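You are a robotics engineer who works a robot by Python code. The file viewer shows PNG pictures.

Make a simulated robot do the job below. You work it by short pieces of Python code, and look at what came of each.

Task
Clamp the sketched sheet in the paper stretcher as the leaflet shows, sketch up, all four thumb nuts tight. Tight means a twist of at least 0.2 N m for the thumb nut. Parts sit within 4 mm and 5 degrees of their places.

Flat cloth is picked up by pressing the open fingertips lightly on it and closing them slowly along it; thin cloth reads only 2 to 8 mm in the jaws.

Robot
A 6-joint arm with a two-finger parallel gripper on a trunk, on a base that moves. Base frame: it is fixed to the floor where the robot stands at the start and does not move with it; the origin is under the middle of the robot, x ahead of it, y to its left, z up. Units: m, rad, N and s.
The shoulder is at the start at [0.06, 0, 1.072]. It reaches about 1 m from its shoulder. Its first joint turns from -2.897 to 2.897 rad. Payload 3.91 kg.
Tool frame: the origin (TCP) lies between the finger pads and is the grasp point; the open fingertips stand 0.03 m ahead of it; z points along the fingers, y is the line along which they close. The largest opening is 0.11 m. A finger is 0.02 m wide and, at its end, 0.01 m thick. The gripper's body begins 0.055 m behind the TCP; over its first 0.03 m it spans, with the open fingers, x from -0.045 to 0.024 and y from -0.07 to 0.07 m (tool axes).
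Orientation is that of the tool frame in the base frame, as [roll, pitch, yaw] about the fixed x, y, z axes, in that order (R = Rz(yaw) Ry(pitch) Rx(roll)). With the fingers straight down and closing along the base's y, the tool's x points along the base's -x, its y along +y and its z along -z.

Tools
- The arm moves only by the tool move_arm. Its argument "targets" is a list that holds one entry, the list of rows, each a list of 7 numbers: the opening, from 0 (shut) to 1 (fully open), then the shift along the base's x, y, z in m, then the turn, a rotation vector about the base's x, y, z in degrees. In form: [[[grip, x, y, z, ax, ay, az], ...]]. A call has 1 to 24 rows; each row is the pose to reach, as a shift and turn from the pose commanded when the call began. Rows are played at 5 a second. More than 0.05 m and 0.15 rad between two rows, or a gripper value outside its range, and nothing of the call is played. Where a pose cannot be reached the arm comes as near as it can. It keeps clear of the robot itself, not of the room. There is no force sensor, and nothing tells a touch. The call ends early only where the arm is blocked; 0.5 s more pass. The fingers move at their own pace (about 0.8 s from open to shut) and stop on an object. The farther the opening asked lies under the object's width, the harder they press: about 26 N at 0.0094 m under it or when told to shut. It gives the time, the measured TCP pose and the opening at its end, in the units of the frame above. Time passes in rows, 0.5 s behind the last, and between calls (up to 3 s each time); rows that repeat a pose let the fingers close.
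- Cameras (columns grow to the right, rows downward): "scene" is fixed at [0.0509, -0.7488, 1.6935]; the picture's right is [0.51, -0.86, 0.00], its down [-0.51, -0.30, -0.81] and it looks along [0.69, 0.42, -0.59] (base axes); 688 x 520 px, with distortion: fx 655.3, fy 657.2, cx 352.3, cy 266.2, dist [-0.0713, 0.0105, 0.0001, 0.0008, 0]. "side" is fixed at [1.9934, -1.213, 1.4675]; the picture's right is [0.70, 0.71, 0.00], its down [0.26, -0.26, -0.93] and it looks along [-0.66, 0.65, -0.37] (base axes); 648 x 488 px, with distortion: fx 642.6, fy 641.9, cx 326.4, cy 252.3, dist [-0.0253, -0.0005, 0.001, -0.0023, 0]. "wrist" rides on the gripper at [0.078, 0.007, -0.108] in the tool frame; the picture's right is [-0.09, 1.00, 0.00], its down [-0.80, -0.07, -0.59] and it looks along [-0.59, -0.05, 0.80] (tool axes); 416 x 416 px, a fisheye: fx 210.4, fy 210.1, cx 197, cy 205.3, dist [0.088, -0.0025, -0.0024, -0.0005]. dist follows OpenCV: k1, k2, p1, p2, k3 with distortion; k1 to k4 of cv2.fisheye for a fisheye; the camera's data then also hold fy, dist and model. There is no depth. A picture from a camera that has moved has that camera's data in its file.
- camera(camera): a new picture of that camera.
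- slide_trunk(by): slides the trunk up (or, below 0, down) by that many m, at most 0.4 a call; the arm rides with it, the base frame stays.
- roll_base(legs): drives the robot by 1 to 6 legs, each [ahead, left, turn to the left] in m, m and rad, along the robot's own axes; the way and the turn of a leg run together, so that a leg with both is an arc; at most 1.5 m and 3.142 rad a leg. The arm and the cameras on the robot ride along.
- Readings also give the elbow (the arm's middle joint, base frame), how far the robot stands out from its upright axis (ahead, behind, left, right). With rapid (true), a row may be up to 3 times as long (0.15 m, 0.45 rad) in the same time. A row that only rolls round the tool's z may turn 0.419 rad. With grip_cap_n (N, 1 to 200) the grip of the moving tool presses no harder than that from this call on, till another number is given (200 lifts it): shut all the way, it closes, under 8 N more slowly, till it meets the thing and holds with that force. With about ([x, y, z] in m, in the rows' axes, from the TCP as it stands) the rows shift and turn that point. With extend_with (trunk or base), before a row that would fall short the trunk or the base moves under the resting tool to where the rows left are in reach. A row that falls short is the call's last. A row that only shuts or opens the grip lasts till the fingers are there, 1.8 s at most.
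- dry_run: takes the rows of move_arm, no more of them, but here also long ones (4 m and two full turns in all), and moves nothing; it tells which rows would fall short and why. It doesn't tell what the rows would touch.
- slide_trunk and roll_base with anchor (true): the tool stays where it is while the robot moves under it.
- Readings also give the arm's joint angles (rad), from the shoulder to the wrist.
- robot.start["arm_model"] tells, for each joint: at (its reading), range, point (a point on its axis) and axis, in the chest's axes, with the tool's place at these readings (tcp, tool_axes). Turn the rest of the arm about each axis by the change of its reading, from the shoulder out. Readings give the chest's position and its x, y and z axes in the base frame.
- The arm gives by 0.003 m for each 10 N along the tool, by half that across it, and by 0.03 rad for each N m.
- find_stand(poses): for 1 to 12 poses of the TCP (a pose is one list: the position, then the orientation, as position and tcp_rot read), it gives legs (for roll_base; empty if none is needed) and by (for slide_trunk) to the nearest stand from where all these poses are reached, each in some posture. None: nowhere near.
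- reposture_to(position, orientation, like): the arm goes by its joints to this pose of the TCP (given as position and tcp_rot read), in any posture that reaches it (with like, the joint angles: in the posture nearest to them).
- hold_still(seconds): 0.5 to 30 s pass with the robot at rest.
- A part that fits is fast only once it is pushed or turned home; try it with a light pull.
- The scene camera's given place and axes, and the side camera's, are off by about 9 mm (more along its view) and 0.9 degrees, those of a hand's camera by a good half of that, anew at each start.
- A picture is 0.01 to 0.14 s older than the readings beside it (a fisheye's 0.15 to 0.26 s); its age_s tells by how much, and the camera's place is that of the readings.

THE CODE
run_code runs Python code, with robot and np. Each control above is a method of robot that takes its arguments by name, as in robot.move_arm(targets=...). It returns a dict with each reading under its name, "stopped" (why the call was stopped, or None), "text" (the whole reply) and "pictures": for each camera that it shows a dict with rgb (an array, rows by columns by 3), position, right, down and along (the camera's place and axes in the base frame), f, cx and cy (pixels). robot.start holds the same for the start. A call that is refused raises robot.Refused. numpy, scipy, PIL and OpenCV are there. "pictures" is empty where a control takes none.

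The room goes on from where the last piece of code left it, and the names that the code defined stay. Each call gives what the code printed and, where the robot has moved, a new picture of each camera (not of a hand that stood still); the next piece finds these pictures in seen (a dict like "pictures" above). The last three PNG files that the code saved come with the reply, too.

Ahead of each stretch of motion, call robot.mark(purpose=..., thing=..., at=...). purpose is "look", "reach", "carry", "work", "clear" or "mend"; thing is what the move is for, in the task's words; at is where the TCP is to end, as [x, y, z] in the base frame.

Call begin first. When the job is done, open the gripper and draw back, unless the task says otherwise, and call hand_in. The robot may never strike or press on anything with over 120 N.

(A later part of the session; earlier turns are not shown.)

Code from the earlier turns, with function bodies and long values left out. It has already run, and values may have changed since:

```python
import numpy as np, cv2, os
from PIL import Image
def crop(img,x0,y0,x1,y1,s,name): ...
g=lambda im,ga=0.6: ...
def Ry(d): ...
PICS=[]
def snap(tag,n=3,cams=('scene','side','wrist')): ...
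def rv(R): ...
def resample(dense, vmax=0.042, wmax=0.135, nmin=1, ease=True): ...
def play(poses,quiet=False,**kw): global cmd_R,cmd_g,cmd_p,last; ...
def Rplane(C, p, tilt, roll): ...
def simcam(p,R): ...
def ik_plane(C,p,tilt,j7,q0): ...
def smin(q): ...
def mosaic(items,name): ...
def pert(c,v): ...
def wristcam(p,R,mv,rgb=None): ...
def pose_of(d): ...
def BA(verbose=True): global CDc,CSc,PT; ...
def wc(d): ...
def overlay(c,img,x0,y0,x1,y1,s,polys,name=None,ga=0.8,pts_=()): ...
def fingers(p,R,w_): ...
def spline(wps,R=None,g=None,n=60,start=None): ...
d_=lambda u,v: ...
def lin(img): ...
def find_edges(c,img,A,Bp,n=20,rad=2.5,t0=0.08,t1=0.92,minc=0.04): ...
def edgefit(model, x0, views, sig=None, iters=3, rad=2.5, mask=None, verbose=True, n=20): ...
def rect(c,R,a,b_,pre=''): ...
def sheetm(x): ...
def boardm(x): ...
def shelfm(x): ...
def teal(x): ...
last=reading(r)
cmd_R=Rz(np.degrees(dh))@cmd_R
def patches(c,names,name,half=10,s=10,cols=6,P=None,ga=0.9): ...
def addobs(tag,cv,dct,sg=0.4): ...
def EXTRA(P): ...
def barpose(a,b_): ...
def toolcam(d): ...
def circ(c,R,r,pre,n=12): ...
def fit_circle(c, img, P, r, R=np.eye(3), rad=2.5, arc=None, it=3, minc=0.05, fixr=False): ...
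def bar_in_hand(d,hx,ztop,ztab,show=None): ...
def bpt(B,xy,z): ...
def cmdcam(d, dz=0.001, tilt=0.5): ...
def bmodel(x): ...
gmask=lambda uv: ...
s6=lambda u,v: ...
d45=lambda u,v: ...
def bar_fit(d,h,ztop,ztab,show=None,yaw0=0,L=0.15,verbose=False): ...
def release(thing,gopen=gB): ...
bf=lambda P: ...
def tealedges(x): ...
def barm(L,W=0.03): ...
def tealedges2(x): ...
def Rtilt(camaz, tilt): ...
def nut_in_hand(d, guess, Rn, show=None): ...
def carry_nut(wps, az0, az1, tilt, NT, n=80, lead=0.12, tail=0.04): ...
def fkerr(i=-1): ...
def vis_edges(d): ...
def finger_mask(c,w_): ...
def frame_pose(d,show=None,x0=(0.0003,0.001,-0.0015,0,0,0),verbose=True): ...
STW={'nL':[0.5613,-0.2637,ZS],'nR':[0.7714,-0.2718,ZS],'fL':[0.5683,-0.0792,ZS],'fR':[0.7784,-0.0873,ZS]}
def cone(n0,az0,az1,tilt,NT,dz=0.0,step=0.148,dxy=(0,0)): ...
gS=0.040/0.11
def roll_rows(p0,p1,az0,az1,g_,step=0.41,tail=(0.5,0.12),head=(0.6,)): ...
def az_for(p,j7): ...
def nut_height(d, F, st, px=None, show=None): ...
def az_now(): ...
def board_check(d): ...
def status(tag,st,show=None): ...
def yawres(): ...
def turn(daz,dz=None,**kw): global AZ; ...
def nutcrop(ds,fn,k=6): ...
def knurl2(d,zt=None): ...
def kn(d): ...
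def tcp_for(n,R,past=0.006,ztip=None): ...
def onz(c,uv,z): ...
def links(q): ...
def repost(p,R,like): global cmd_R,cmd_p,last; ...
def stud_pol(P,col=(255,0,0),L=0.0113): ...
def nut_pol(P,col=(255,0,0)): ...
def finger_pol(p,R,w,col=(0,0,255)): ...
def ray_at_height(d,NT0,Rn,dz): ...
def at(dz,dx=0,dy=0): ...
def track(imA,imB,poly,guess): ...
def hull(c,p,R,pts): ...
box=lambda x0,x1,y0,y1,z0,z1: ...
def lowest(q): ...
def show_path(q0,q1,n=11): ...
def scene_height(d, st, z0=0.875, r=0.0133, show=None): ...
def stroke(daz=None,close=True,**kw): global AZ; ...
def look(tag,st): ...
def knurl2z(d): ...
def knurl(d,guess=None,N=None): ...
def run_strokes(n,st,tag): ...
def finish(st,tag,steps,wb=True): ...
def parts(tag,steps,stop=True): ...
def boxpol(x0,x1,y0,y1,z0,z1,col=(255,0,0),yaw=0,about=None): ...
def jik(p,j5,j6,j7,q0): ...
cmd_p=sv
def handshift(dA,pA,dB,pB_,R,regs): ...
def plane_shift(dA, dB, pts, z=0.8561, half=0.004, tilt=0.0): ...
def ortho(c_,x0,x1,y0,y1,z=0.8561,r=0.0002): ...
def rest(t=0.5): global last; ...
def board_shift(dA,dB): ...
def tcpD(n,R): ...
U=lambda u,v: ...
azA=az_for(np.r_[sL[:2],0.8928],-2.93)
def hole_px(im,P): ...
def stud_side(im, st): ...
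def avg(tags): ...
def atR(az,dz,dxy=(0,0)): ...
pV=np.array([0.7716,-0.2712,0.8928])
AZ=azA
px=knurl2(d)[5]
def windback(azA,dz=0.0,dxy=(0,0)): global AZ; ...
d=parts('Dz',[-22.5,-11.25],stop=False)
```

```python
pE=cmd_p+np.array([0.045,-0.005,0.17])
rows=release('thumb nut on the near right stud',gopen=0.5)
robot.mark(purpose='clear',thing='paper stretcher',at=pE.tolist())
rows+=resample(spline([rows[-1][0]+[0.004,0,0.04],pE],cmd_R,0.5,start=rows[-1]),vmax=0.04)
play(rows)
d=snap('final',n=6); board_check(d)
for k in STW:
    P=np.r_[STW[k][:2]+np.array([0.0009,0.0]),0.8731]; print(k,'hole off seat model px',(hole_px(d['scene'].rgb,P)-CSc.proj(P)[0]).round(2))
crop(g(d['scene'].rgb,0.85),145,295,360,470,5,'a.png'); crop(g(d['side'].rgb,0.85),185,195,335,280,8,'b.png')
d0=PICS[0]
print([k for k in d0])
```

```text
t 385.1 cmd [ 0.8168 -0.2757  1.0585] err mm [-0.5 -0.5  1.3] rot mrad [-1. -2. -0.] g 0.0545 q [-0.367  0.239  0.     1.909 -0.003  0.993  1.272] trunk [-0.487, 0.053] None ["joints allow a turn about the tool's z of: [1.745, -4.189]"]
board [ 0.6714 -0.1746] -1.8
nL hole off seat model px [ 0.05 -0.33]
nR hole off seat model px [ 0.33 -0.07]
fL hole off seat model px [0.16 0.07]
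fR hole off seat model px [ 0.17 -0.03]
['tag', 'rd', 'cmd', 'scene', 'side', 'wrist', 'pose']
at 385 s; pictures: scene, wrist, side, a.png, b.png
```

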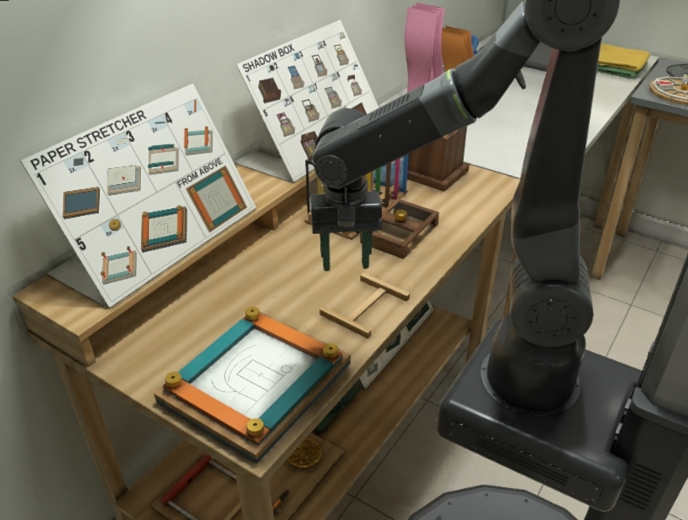

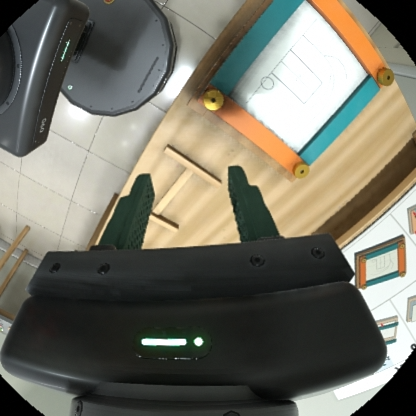

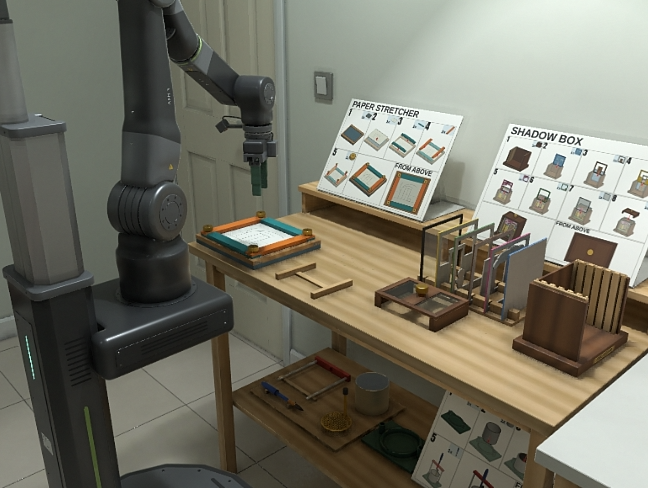

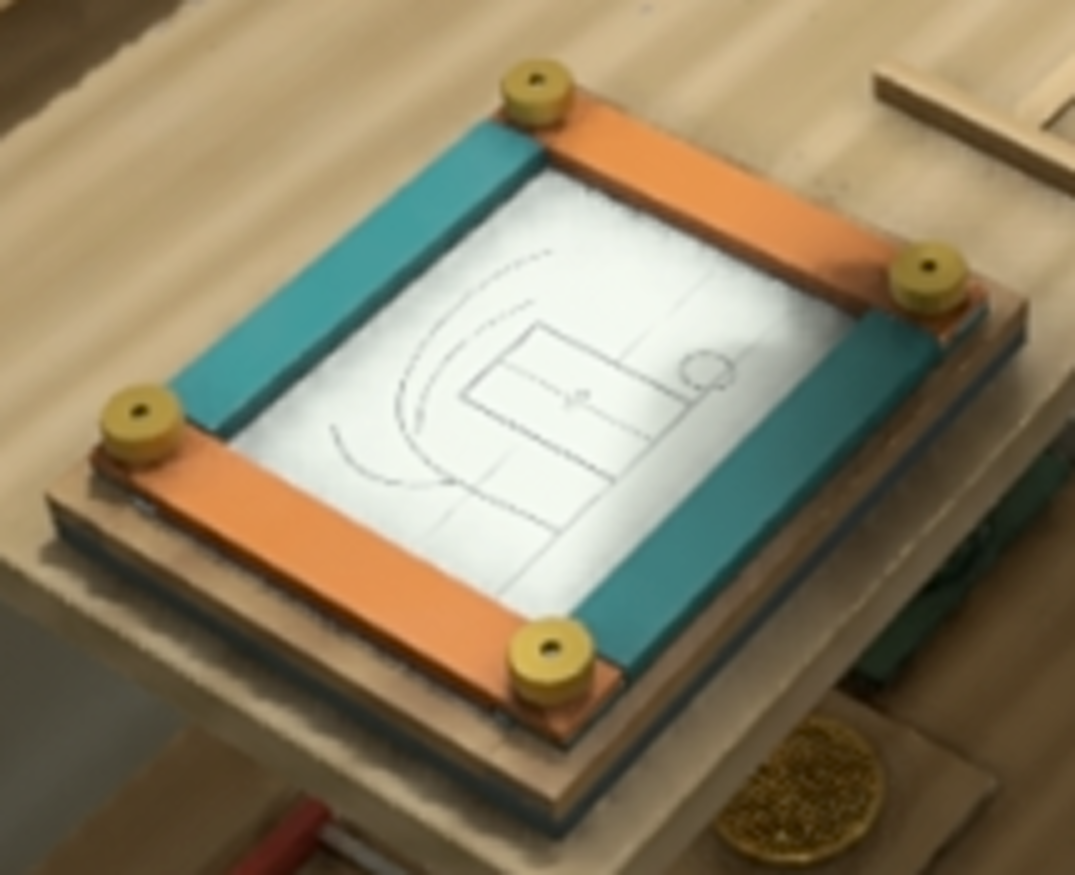

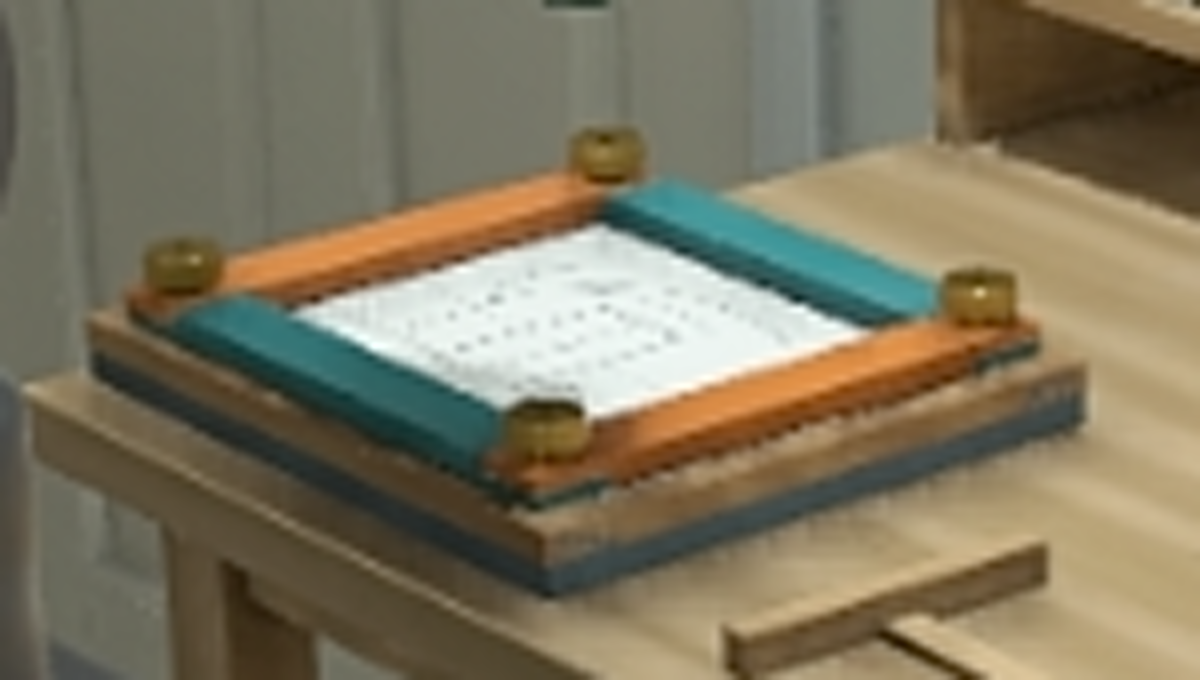

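```python
a=np.hstack([PICS[0]['side'].rgb,d['side'].rgb]); df=np.clip(np.abs(PICS[0]['side'].rgb.astype(float)-d['side'].rgb).mean(2)*3,0,255).astype(np.uint8)
df2=np.clip(np.abs(PICS[0]['scene'].rgb.astype(float)-d['scene'].rgb).mean(2)*3,0,255).astype(np.uint8)[:488,:648]
Image.fromarray(np.vstack([a,np.repeat(np.hstack([df,df2])[...,None],3,2)])).save('a.png')
```

```text
at 385 s; pictures: a.png
```

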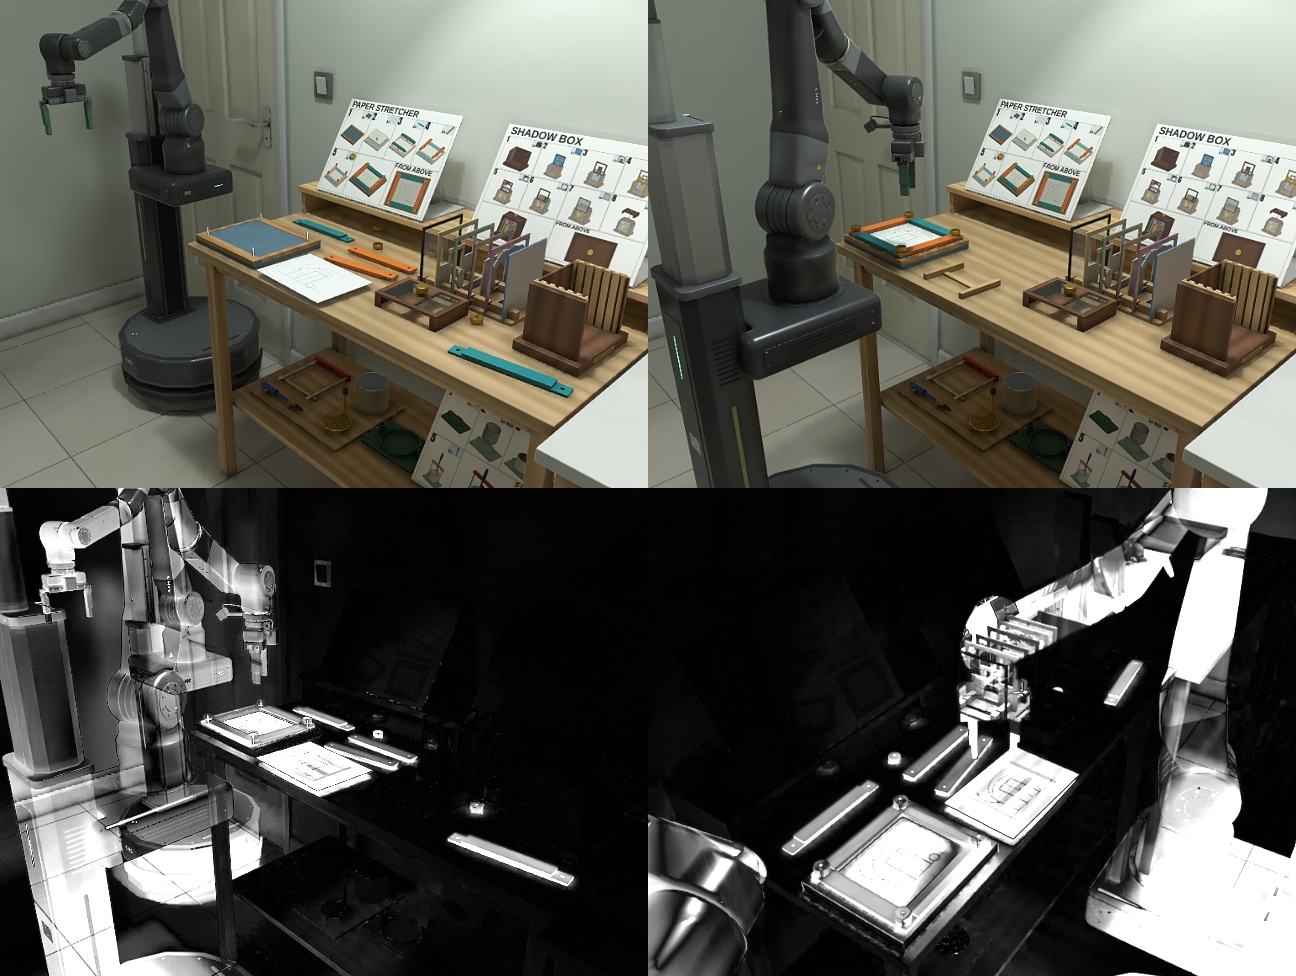

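Request:
hand_in()

```text
Handed in.
```

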